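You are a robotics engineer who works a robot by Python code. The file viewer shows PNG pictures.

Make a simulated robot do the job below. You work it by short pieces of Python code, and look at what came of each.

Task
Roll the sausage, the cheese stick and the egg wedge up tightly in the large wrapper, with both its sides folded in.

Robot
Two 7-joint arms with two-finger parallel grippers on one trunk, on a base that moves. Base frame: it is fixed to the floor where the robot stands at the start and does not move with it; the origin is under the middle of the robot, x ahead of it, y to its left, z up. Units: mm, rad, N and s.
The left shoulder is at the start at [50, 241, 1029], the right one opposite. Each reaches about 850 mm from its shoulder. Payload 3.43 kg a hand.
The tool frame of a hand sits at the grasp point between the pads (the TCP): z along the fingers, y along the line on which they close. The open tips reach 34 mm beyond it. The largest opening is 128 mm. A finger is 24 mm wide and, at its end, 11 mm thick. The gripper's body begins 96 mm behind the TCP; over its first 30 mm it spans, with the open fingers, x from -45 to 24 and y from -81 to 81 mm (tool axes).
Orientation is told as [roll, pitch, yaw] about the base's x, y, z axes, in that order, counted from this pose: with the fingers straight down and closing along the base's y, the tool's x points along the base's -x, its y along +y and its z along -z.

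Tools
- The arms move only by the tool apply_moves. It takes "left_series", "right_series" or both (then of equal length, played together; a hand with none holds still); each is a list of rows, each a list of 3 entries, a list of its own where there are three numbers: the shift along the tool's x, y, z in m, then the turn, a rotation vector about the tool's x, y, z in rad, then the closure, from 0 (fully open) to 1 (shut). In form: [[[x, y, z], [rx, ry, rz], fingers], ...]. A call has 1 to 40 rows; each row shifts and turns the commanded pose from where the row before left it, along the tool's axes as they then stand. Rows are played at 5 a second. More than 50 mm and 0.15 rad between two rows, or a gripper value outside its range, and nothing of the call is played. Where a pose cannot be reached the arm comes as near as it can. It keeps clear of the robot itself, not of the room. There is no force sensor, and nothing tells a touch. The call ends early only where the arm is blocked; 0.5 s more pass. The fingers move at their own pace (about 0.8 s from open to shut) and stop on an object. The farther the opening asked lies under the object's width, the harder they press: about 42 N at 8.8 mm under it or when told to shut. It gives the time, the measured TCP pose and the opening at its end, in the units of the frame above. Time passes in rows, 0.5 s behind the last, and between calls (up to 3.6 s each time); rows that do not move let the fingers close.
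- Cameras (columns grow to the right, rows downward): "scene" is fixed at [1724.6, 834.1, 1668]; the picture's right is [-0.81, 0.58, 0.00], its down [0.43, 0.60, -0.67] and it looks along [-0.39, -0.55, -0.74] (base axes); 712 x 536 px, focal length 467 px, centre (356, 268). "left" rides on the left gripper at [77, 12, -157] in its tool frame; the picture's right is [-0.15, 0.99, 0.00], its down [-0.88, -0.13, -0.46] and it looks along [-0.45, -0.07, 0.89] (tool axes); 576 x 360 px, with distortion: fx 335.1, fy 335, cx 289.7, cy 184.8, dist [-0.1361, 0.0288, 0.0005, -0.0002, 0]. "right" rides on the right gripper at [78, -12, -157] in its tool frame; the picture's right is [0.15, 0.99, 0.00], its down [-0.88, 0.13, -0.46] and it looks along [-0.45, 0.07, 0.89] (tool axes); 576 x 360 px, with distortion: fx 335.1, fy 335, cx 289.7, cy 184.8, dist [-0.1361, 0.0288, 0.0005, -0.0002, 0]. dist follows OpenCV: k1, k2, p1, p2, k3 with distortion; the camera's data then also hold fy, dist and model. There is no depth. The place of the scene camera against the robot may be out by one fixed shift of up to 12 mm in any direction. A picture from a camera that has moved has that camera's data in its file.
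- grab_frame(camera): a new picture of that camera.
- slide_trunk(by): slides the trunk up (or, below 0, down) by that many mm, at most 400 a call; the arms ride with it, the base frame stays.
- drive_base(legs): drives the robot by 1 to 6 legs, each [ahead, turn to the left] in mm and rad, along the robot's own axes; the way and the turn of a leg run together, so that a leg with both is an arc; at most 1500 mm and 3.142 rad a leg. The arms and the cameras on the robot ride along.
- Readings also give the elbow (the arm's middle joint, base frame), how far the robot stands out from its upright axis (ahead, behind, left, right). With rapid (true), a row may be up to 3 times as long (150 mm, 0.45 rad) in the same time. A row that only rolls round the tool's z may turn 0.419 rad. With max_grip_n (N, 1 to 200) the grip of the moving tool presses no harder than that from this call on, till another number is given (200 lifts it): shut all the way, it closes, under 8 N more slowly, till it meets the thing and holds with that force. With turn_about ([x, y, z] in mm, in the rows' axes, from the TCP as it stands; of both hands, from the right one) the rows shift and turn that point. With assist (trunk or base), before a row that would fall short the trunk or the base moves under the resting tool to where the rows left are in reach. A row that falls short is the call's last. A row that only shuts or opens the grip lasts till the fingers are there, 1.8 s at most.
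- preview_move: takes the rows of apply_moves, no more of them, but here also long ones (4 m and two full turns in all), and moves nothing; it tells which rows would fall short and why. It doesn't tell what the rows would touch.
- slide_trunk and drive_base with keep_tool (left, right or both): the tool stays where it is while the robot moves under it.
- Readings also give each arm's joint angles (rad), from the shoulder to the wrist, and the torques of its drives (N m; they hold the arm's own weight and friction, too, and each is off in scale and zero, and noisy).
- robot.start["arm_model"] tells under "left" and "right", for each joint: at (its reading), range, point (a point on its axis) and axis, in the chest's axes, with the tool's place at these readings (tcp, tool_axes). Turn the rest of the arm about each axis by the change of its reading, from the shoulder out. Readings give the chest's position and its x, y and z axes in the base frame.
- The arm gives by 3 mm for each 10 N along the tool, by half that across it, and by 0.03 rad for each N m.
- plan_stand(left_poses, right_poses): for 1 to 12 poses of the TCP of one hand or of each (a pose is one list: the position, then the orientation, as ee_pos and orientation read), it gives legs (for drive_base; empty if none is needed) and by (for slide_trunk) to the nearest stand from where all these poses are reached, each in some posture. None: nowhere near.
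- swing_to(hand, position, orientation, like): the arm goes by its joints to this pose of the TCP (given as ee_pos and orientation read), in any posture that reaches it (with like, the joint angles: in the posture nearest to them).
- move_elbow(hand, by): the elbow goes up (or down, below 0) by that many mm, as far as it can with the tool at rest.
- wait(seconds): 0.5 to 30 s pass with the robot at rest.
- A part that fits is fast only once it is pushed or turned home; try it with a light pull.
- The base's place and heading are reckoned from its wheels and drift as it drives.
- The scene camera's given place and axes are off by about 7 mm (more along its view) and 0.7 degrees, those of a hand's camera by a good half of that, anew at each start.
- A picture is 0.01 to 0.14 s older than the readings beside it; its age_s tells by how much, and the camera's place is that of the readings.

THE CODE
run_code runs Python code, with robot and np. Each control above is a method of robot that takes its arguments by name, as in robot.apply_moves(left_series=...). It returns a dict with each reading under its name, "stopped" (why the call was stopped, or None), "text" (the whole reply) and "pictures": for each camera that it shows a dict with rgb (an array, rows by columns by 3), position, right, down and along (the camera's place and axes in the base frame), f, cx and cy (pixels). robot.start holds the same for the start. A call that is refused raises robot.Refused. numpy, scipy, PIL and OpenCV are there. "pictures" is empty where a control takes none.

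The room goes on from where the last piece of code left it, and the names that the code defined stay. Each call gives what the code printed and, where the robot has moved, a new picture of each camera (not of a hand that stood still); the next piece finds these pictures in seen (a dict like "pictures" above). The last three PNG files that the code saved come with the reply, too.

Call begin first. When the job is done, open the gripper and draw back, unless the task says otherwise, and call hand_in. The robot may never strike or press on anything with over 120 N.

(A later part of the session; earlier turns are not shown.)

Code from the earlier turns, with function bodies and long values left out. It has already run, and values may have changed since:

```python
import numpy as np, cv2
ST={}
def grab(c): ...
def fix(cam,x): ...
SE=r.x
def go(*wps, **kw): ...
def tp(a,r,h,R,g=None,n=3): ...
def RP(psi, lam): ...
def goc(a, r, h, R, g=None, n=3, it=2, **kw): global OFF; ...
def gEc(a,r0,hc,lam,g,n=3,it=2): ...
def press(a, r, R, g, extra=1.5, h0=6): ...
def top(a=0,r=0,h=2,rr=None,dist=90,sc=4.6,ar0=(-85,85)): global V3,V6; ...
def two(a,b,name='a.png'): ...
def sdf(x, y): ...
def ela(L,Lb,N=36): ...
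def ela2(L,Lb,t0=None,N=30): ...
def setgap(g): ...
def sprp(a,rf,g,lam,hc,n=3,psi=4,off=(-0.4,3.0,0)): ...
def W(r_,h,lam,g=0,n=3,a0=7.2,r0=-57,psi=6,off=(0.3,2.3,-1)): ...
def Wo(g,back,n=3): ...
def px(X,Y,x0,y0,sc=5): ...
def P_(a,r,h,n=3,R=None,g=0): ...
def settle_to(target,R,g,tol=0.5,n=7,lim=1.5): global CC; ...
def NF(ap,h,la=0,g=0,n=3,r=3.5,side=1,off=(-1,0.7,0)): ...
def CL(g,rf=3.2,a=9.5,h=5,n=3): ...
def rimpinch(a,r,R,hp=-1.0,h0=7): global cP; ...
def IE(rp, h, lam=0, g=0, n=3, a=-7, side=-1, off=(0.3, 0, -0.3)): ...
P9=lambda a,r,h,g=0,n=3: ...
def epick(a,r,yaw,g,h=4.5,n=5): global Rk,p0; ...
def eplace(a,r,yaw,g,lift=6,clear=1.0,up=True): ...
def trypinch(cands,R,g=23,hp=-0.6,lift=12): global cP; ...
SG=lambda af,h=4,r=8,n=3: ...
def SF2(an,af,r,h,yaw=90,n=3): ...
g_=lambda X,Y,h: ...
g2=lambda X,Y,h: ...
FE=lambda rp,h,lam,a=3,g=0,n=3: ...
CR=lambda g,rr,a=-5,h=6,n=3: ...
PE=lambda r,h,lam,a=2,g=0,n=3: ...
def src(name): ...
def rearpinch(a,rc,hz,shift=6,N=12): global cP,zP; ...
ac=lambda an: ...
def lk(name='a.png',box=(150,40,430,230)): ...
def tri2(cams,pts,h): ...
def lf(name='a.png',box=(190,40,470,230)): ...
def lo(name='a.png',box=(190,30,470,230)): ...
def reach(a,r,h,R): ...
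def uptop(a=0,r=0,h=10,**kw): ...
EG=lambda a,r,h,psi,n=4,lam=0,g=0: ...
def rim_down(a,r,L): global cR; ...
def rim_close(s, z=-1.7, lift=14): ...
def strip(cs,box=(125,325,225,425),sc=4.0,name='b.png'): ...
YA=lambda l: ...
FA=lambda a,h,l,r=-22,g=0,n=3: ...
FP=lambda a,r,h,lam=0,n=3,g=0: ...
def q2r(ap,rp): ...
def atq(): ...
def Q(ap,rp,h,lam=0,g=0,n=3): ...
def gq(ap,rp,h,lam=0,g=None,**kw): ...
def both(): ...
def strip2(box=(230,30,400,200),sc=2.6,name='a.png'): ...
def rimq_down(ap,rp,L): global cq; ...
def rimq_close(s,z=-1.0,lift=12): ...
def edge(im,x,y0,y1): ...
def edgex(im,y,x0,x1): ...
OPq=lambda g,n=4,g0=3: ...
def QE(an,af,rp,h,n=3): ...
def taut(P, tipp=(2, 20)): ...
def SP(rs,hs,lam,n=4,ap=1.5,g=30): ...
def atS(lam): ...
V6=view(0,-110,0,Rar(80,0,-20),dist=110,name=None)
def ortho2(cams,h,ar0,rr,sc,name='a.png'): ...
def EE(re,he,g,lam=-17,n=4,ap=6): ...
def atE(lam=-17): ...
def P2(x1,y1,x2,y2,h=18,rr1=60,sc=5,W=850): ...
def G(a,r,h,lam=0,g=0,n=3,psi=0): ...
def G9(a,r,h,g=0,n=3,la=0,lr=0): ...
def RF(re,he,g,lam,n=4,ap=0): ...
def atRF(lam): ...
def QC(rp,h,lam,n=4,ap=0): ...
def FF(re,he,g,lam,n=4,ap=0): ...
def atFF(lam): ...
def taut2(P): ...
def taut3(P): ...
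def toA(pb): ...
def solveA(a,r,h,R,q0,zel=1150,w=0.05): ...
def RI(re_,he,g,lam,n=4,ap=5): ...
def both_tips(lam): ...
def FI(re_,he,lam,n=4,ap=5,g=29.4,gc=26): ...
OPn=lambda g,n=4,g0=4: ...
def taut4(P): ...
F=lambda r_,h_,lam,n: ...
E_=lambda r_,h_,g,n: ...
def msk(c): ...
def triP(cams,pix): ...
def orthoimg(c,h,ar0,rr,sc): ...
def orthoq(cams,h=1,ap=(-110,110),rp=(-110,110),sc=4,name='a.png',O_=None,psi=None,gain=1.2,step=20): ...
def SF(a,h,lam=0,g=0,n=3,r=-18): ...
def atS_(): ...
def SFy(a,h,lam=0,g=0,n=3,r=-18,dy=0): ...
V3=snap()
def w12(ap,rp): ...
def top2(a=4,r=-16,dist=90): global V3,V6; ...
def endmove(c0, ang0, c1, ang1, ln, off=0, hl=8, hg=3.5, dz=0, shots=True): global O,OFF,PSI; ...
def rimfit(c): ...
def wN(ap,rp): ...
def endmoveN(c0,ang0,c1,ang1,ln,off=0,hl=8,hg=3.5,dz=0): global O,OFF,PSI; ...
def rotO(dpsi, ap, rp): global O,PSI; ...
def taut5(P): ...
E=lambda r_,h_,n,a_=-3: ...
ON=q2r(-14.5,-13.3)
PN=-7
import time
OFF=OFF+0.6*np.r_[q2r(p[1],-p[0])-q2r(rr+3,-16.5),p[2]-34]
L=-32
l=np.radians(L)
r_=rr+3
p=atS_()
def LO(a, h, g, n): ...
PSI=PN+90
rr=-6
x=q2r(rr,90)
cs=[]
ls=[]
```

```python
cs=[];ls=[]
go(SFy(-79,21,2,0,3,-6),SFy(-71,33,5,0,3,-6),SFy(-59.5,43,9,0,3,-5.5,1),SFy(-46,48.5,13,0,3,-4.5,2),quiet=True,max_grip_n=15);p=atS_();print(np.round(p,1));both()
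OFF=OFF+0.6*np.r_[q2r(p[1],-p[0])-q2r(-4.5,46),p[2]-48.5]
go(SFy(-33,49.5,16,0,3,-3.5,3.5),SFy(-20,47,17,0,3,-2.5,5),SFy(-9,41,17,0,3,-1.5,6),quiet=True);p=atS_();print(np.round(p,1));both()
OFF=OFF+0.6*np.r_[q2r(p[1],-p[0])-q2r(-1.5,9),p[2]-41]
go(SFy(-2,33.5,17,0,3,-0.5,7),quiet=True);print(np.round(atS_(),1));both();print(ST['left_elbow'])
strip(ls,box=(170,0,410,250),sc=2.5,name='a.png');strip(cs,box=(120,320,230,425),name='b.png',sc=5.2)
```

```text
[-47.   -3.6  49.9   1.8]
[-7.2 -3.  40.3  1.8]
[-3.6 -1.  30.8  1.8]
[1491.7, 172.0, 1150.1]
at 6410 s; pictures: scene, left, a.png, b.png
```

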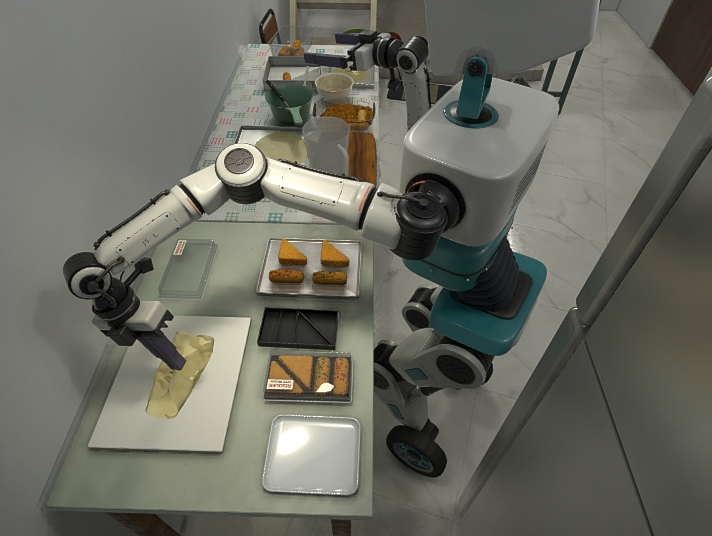

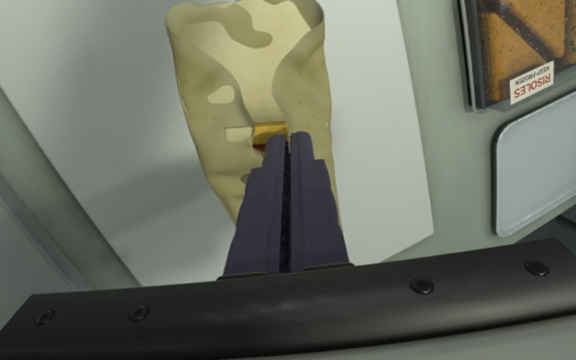

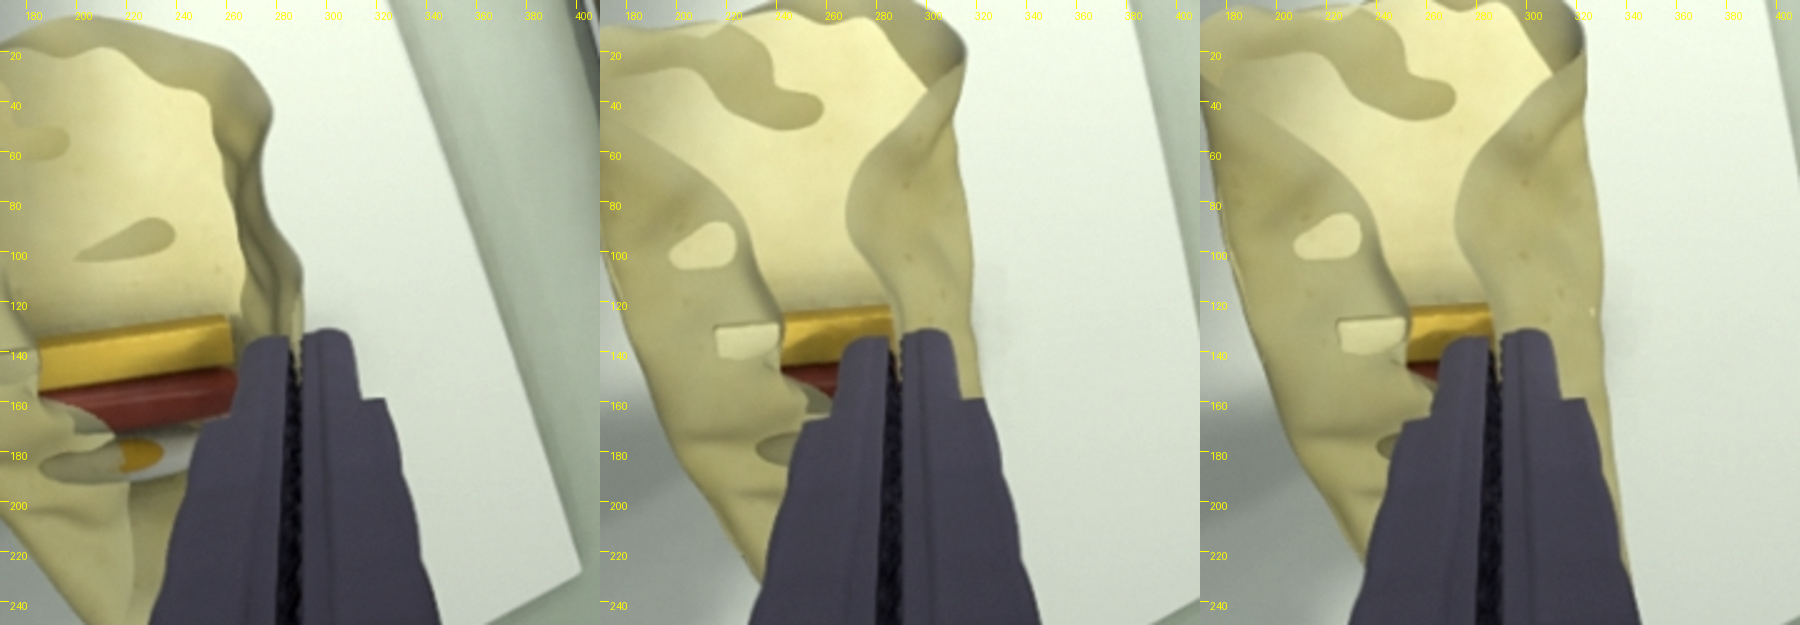

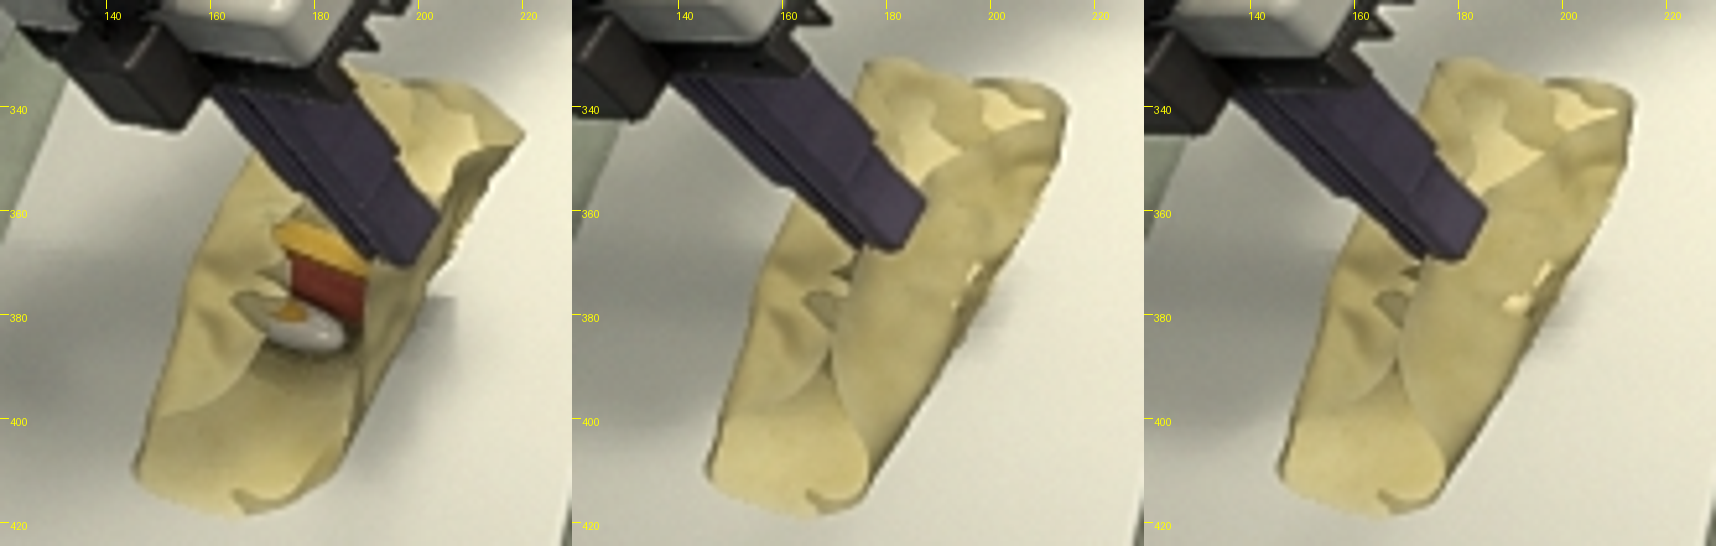

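```python
cs=[];ls=[]
p=atS_();OFF=OFF+0.5*np.r_[q2r(p[1],-p[0])-q2r(-0.5,2),p[2]-33.5]
go(SFy(2.5,24,15,0,4,0,7),quiet=True);print(np.round(atS_(),1));both()
go(SFy(4.5,22,10,0,3,0,7),quiet=True);print(np.round(atS_(),1))
go(SFy(7.5,22,10,9,3,0,7),SFy(7.5,22,10,9,3,0,7),quiet=True,max_grip_n=200);print(np.round(atS_(),1));both()
go(SFy(11,26,10,9,3,0,7),SFy(15,48,5,9,4,0,7),quiet=True);both()
strip(ls,box=(170,0,410,250),sc=2.5,name='b.png');strip(cs,box=(120,320,230,425),name='c.png',sc=5.2)
top2(-8,-15);orthoq([V3,V6],h=10,ap=(-85,85),rp=(-105,105),sc=4.6,psi=PN,O_=ON)
```

```text
[ 1.9  0.1 23.7  1.8]
[ 4.4  0.  23.4  1.8]
[ 7.8  0.2 23.   9.5]
at 6421 s; pictures: scene, left, b.png, c.png, a.png
```

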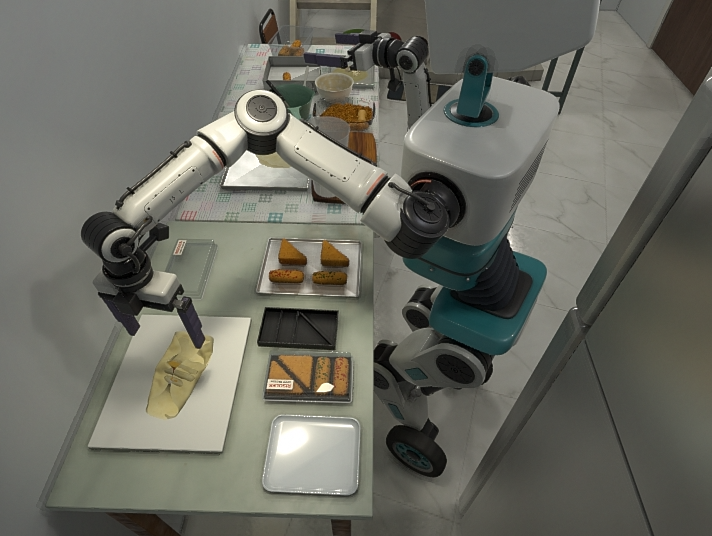

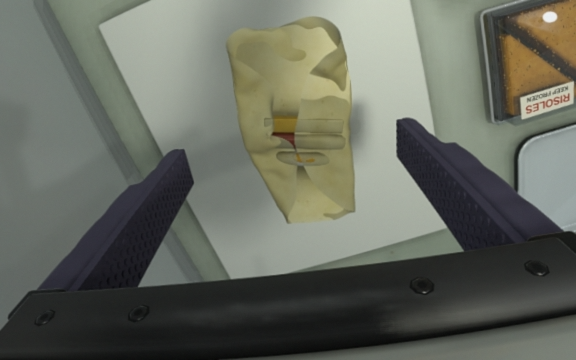

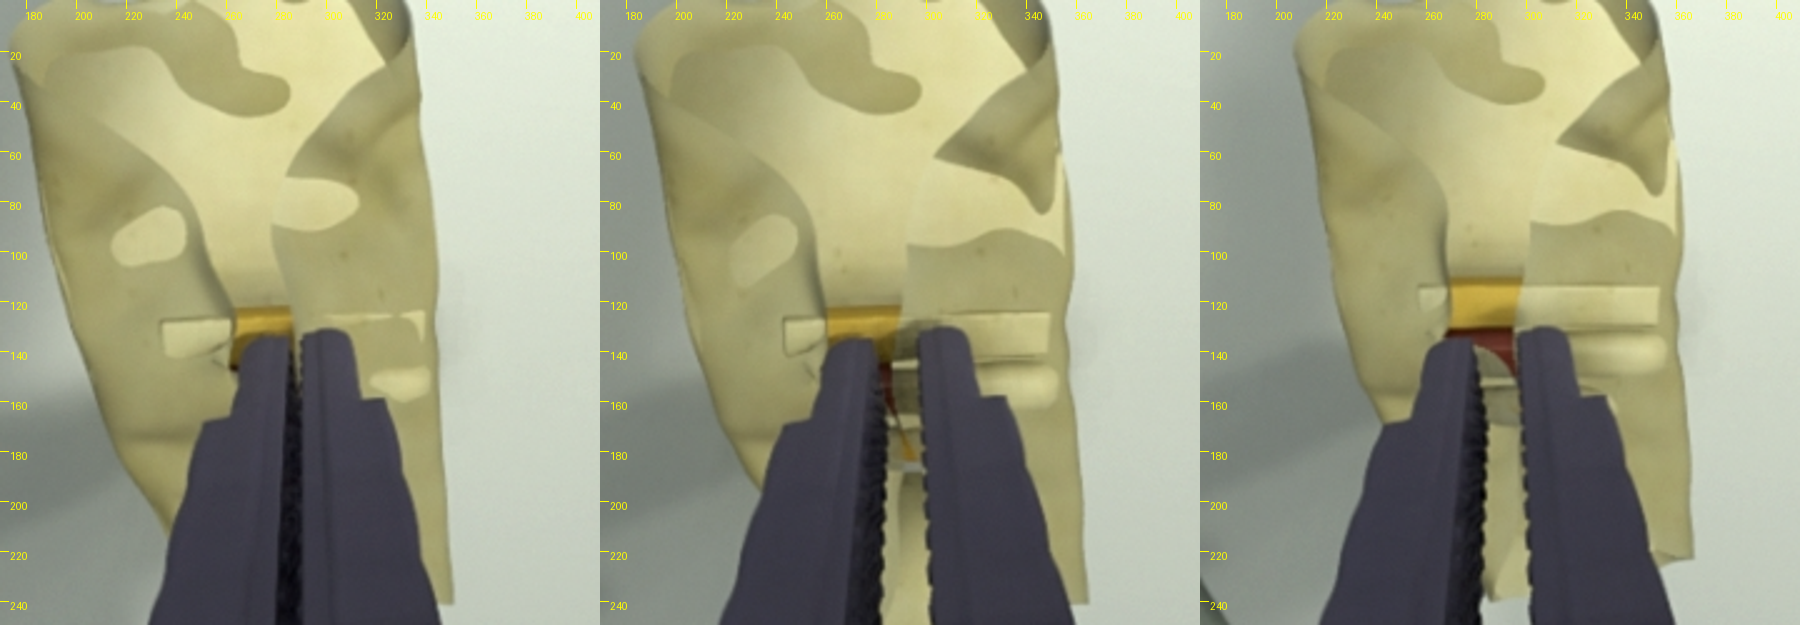

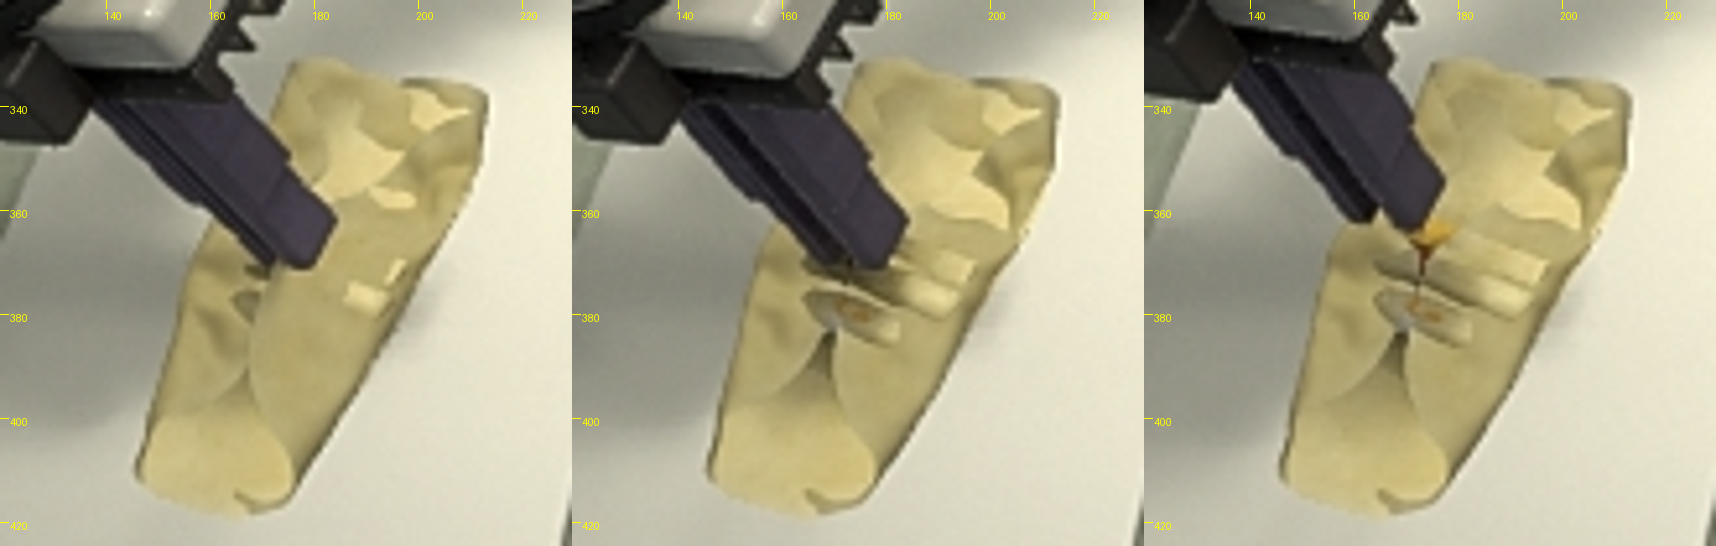

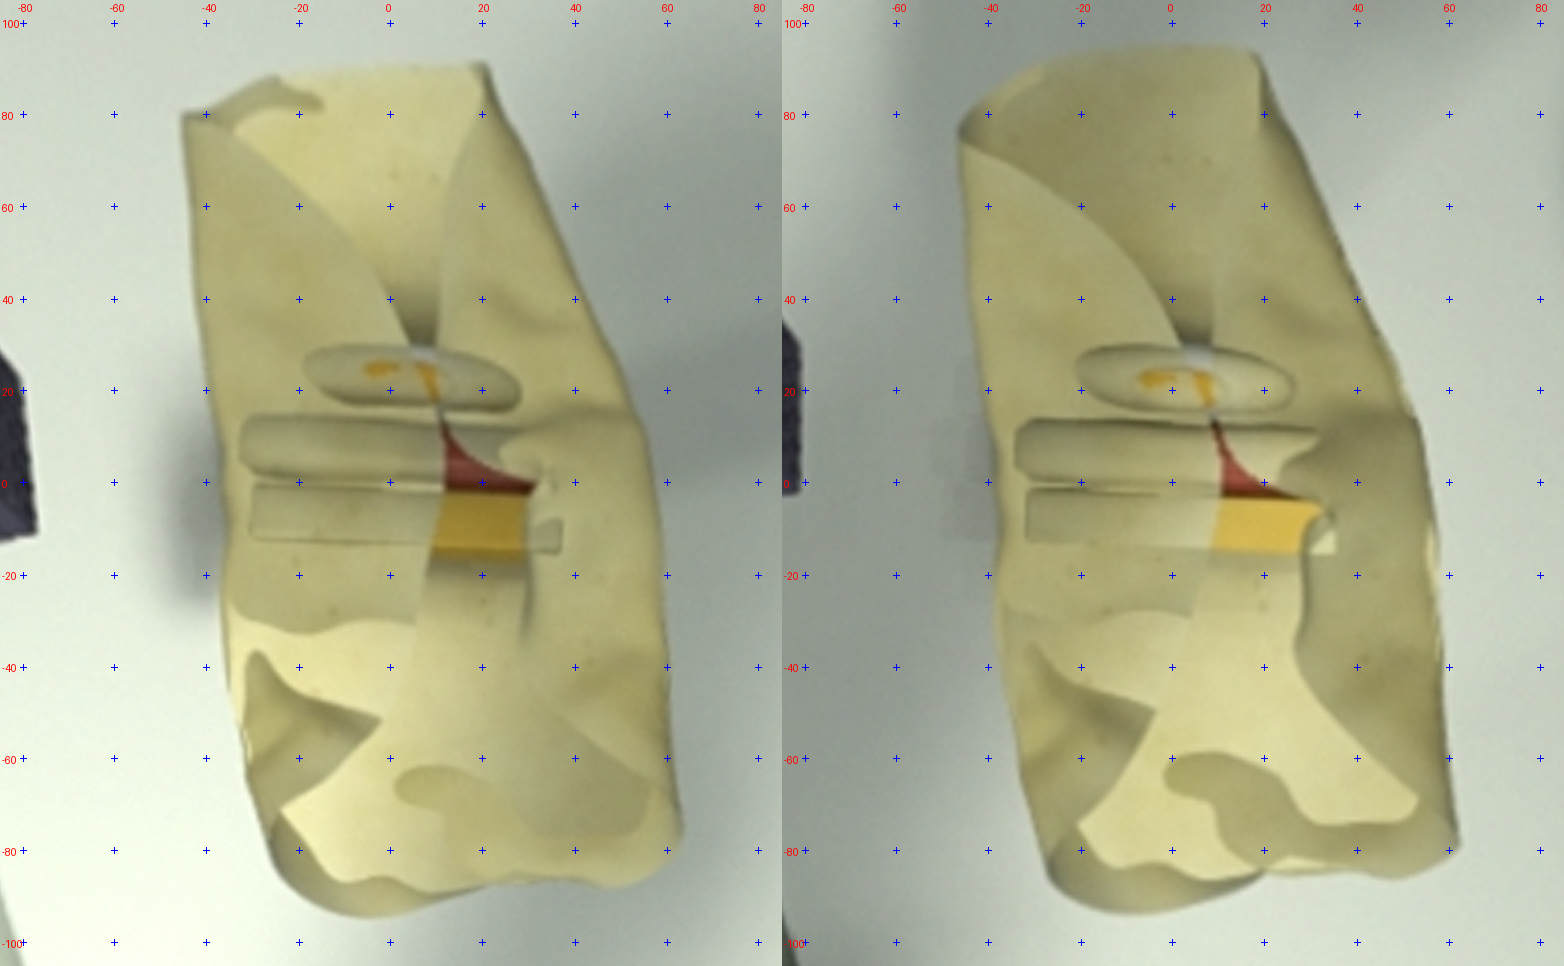

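```python
O=ON.copy();PSI=PN+90;rr=-29.5
def NF(a,h,g,lam=0,n=3,r=None,dy=0):
    l=np.radians(lam);return SFy(a+g/2*np.cos(l),h-g/2*np.sin(l),lam,g,n,rr if r is None else r,dy)
def atNF(lam=0):
    l=np.radians(lam);p=atS_();return np.round([p[0]-p[3]/2*np.cos(l),p[1],p[2]+p[3]/2*np.sin(l),p[3]],1)
go(NF(22,55,50,0,5),quiet=True,max_grip_n=200,astep=0.14);setgap(50)
gq(rr,-47,30,0,50,n=3,it=2);gq(rr,-47,18,0,50,n=3,it=2)
cs=[];ls=[];both();print(atNF())
orthoq([ls[0],cs[0],V3],h=10,ap=(-10,80),rp=(-90,30),sc=6.5,psi=PN,O_=ON,step=10,name='a.png');print(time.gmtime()[3:5])
```

```text
gap set 50.6
at [ 32.3 -52.8  29.8] off [6.8 8.3 0.8] gap 50.6
 q [-30.1 -47.   29.8]
at [ 33.3 -50.7  18.3] off [6.3 9.9 2.2] gap 50.6
 q [-27.9 -47.7  18.3]
[ 22.4 -27.9  18.3  50.6]
(12, 12)
at 6426 s; pictures: scene, left, a.png
```

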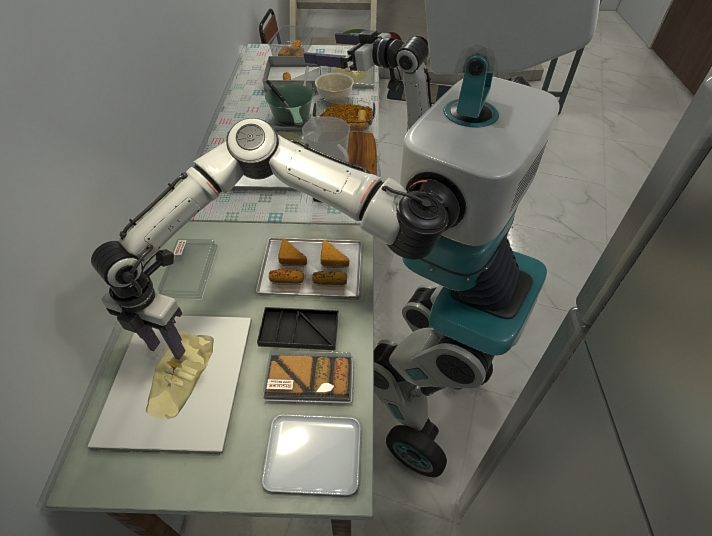

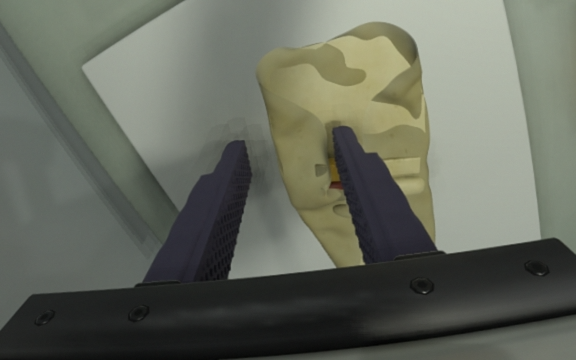

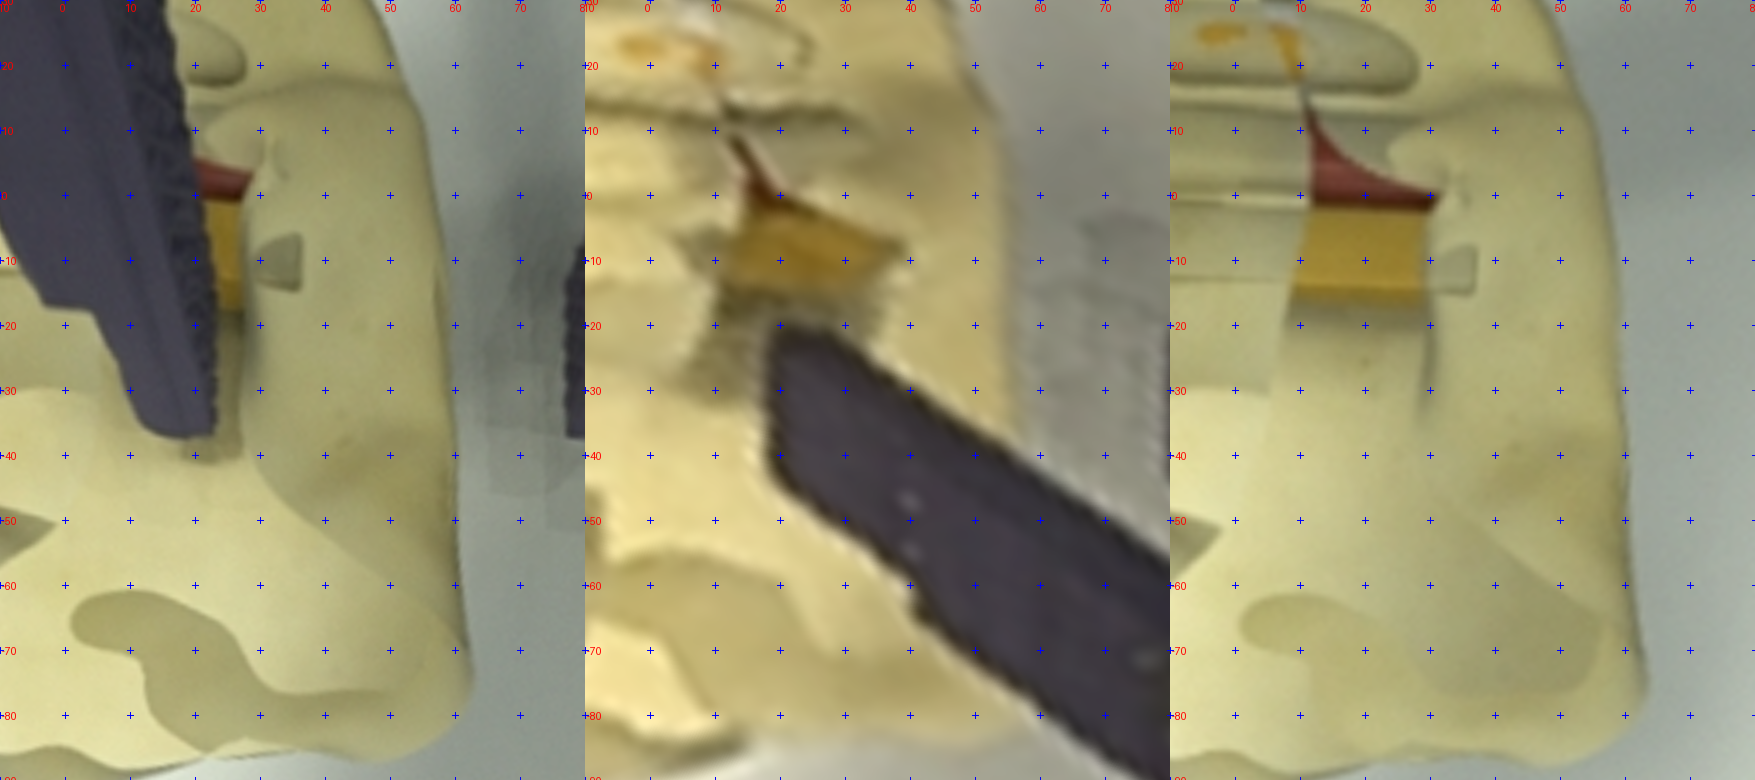

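```python
rr=-29.5;L=-42;l=np.radians(L)
go(NF(20,32,40,-10,3),NF(18,30,24,L,7),quiet=True,astep=0.14);setgap(22)
def trimNF(a,h,k=0.6):
    global OFF
    p=atNF(L);OFF=OFF+k*np.r_[q2r(p[1],-p[0])-q2r(rr,-a),p[2]-h];print(p)
go(NF(20,26,22,L,3),quiet=True);trimNF(20,26)
go(NF(22,19,22,L,3),quiet=True);trimNF(22,19)
cs=[];ls=[]
go(NF(23.5,12.5,22,L,3),quiet=True);trimNF(23.5,12.5);both()
go(NF(26,9.6,22,L,3),quiet=True);trimNF(26,9.6,0.4);both()
go(NF(33,9.6,22,L,4),quiet=True);print(atNF(L));both();print(ST['left_elbow'])
strip(ls,box=(190,0,390,220),sc=3,name='a.png');strip(cs,box=(130,320,220,410),name='b.png',sc=6.4)
```

```text
gap set 21.5
[ 20.9 -31.6  26.5  21.5]
[ 21.6 -28.9  19.2  21.5]
[ 22.7 -29.4  12.2  21.5]
[ 25.9 -30.   10.1  21.5]
[ 32.9 -28.5   9.3  21.5]
[1481.0, 196.1, 1232.2]
at 6434 s; pictures: scene, left, a.png, b.png
```

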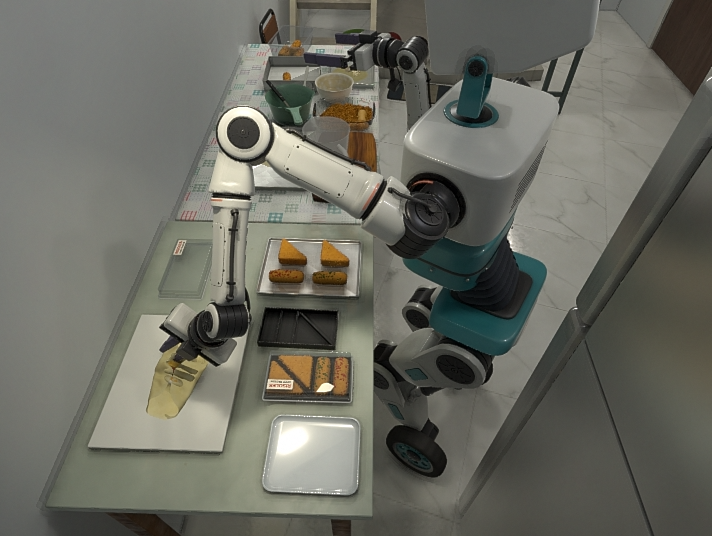

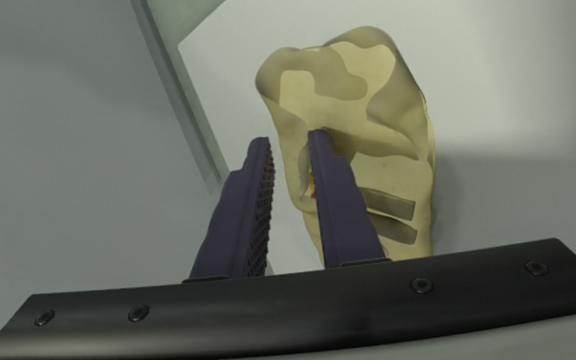

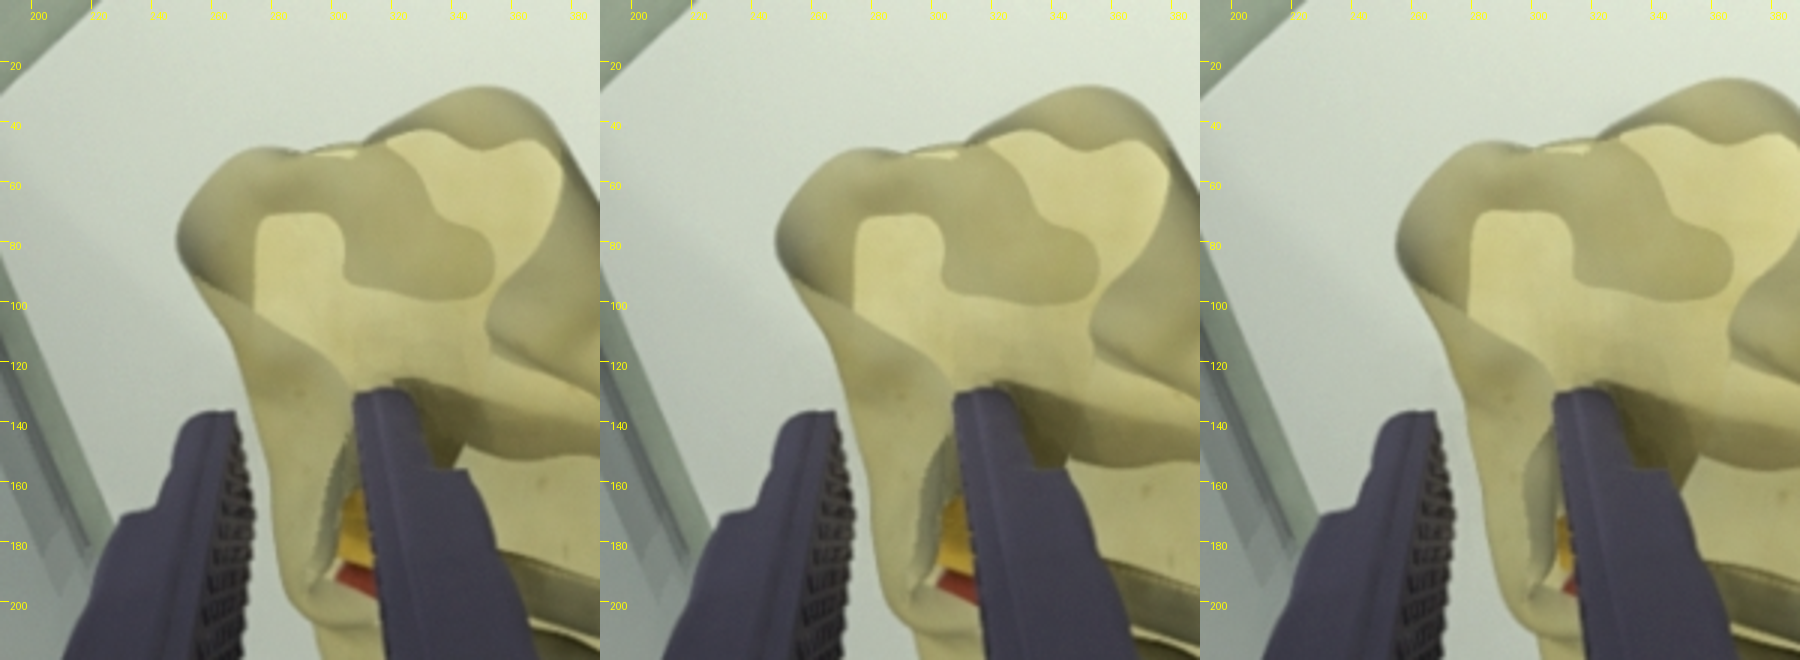

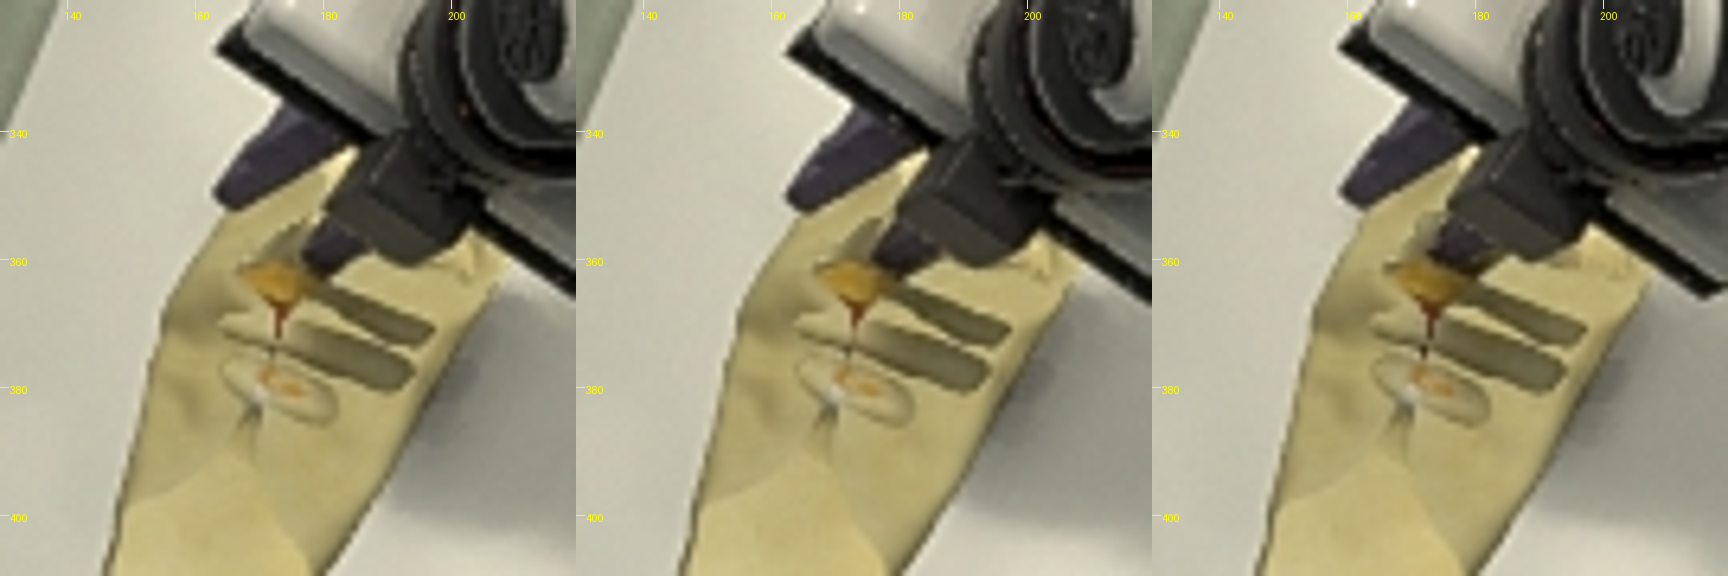

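```python
cs=[];ls=[]
go(NF(37.5,10.2,22,L,4),quiet=True);print(atNF(L));both()
go(NF(37.5,10.6,10,L,4),NF(37.5,10.8,5,L,3),quiet=True,max_grip_n=15);print(atNF(L));both()
go(NF(37.5,11,0,L,3),NF(37.5,11,0,L,3),quiet=True,max_grip_n=15);print(atNF(L));both()
strip(ls,box=(190,0,390,220),sc=3,name='a.png');strip(cs,box=(130,320,220,410),name='b.png',sc=6.4)
```

```text
[ 37.9 -29.4  10.1  21.5]
[ 37.9 -29.4  10.6   4.3]
[ 38.2 -30.    9.9   1.8]
at 6439 s; pictures: scene, left, a.png, b.png
```

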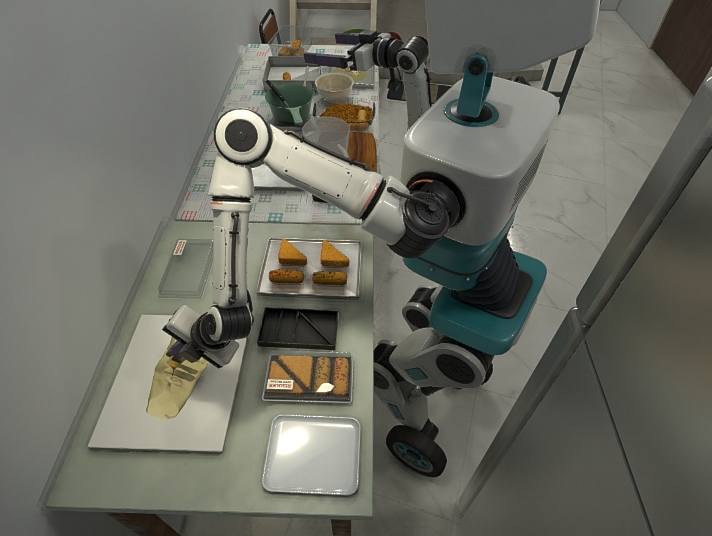

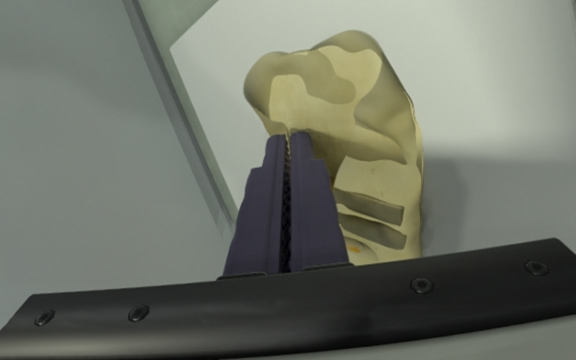

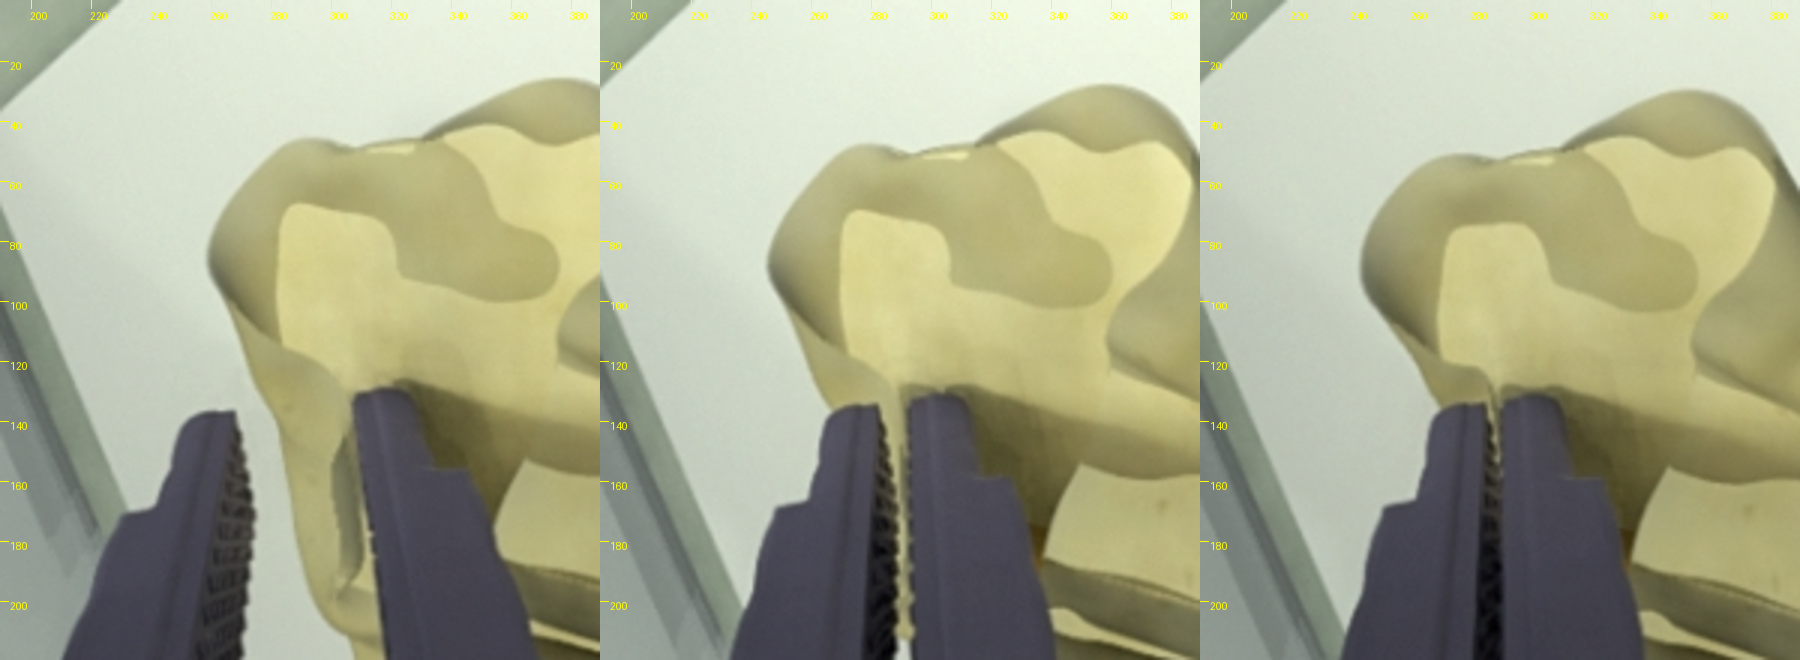

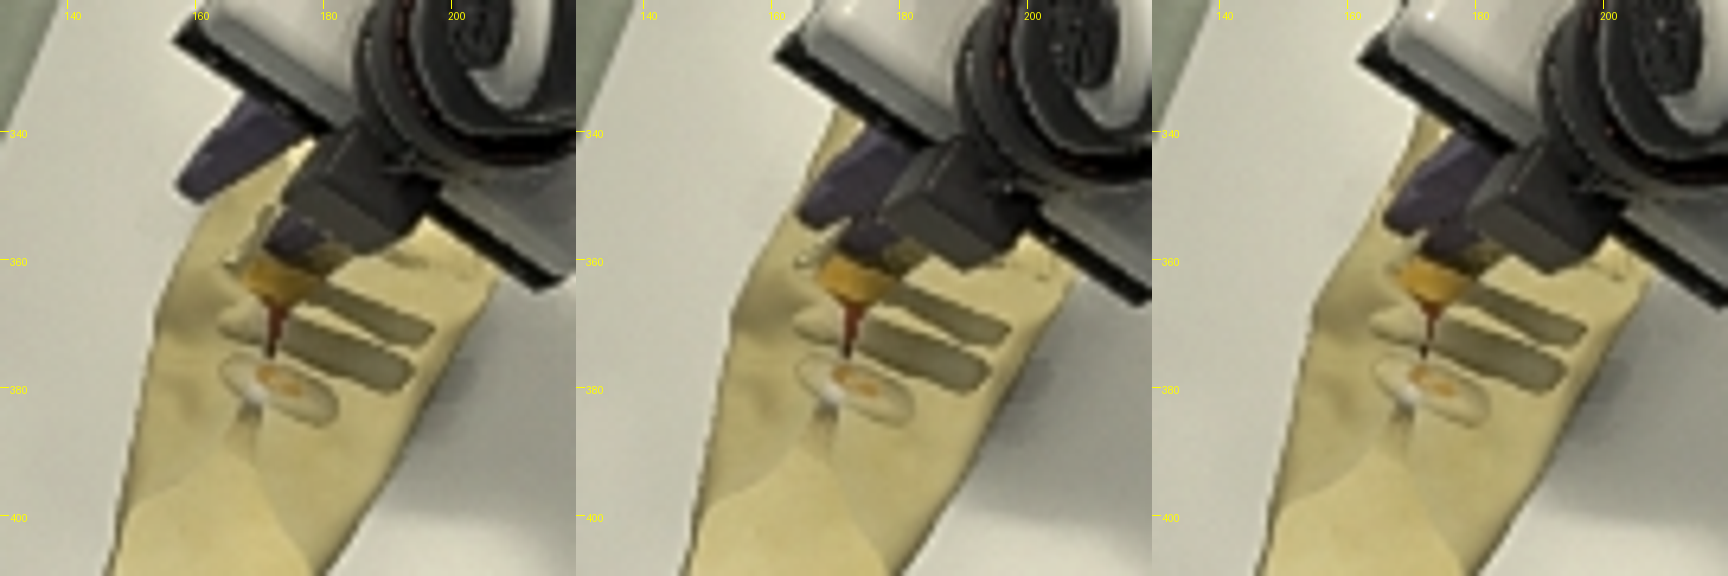

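```python
cs=[];ls=[]
go(SFy(34,17,L,0,3,-29.5),SFy(25,21,L,0,4,-29,-2),quiet=True,max_grip_n=15);print(np.round(atS_(),1));both()
go(SFy(15,21,L,0,4,-28,-4),quiet=True);print(np.round(atS_(),1));both()
go(SFy(7,20,L,0,4,-27,-6),quiet=True);print(np.round(atS_(),1));both()
strip(ls,box=(170,0,400,240),sc=2.6,name='a.png');strip(cs,box=(130,320,220,425),name='b.png',sc=6)
orthoq(ls,h=6,ap=(-45,75),rp=(-100,40),sc=4.6,psi=PN,O_=ON,step=10,name='c.png')
```

```text
[ 26.4 -28.7  21.8   1.8]
[ 15.2 -27.6  20.1   1.8]
[  7.3 -25.4  18.9   1.8]
at 6443 s; pictures: scene, left, a.png, b.png, c.png
```

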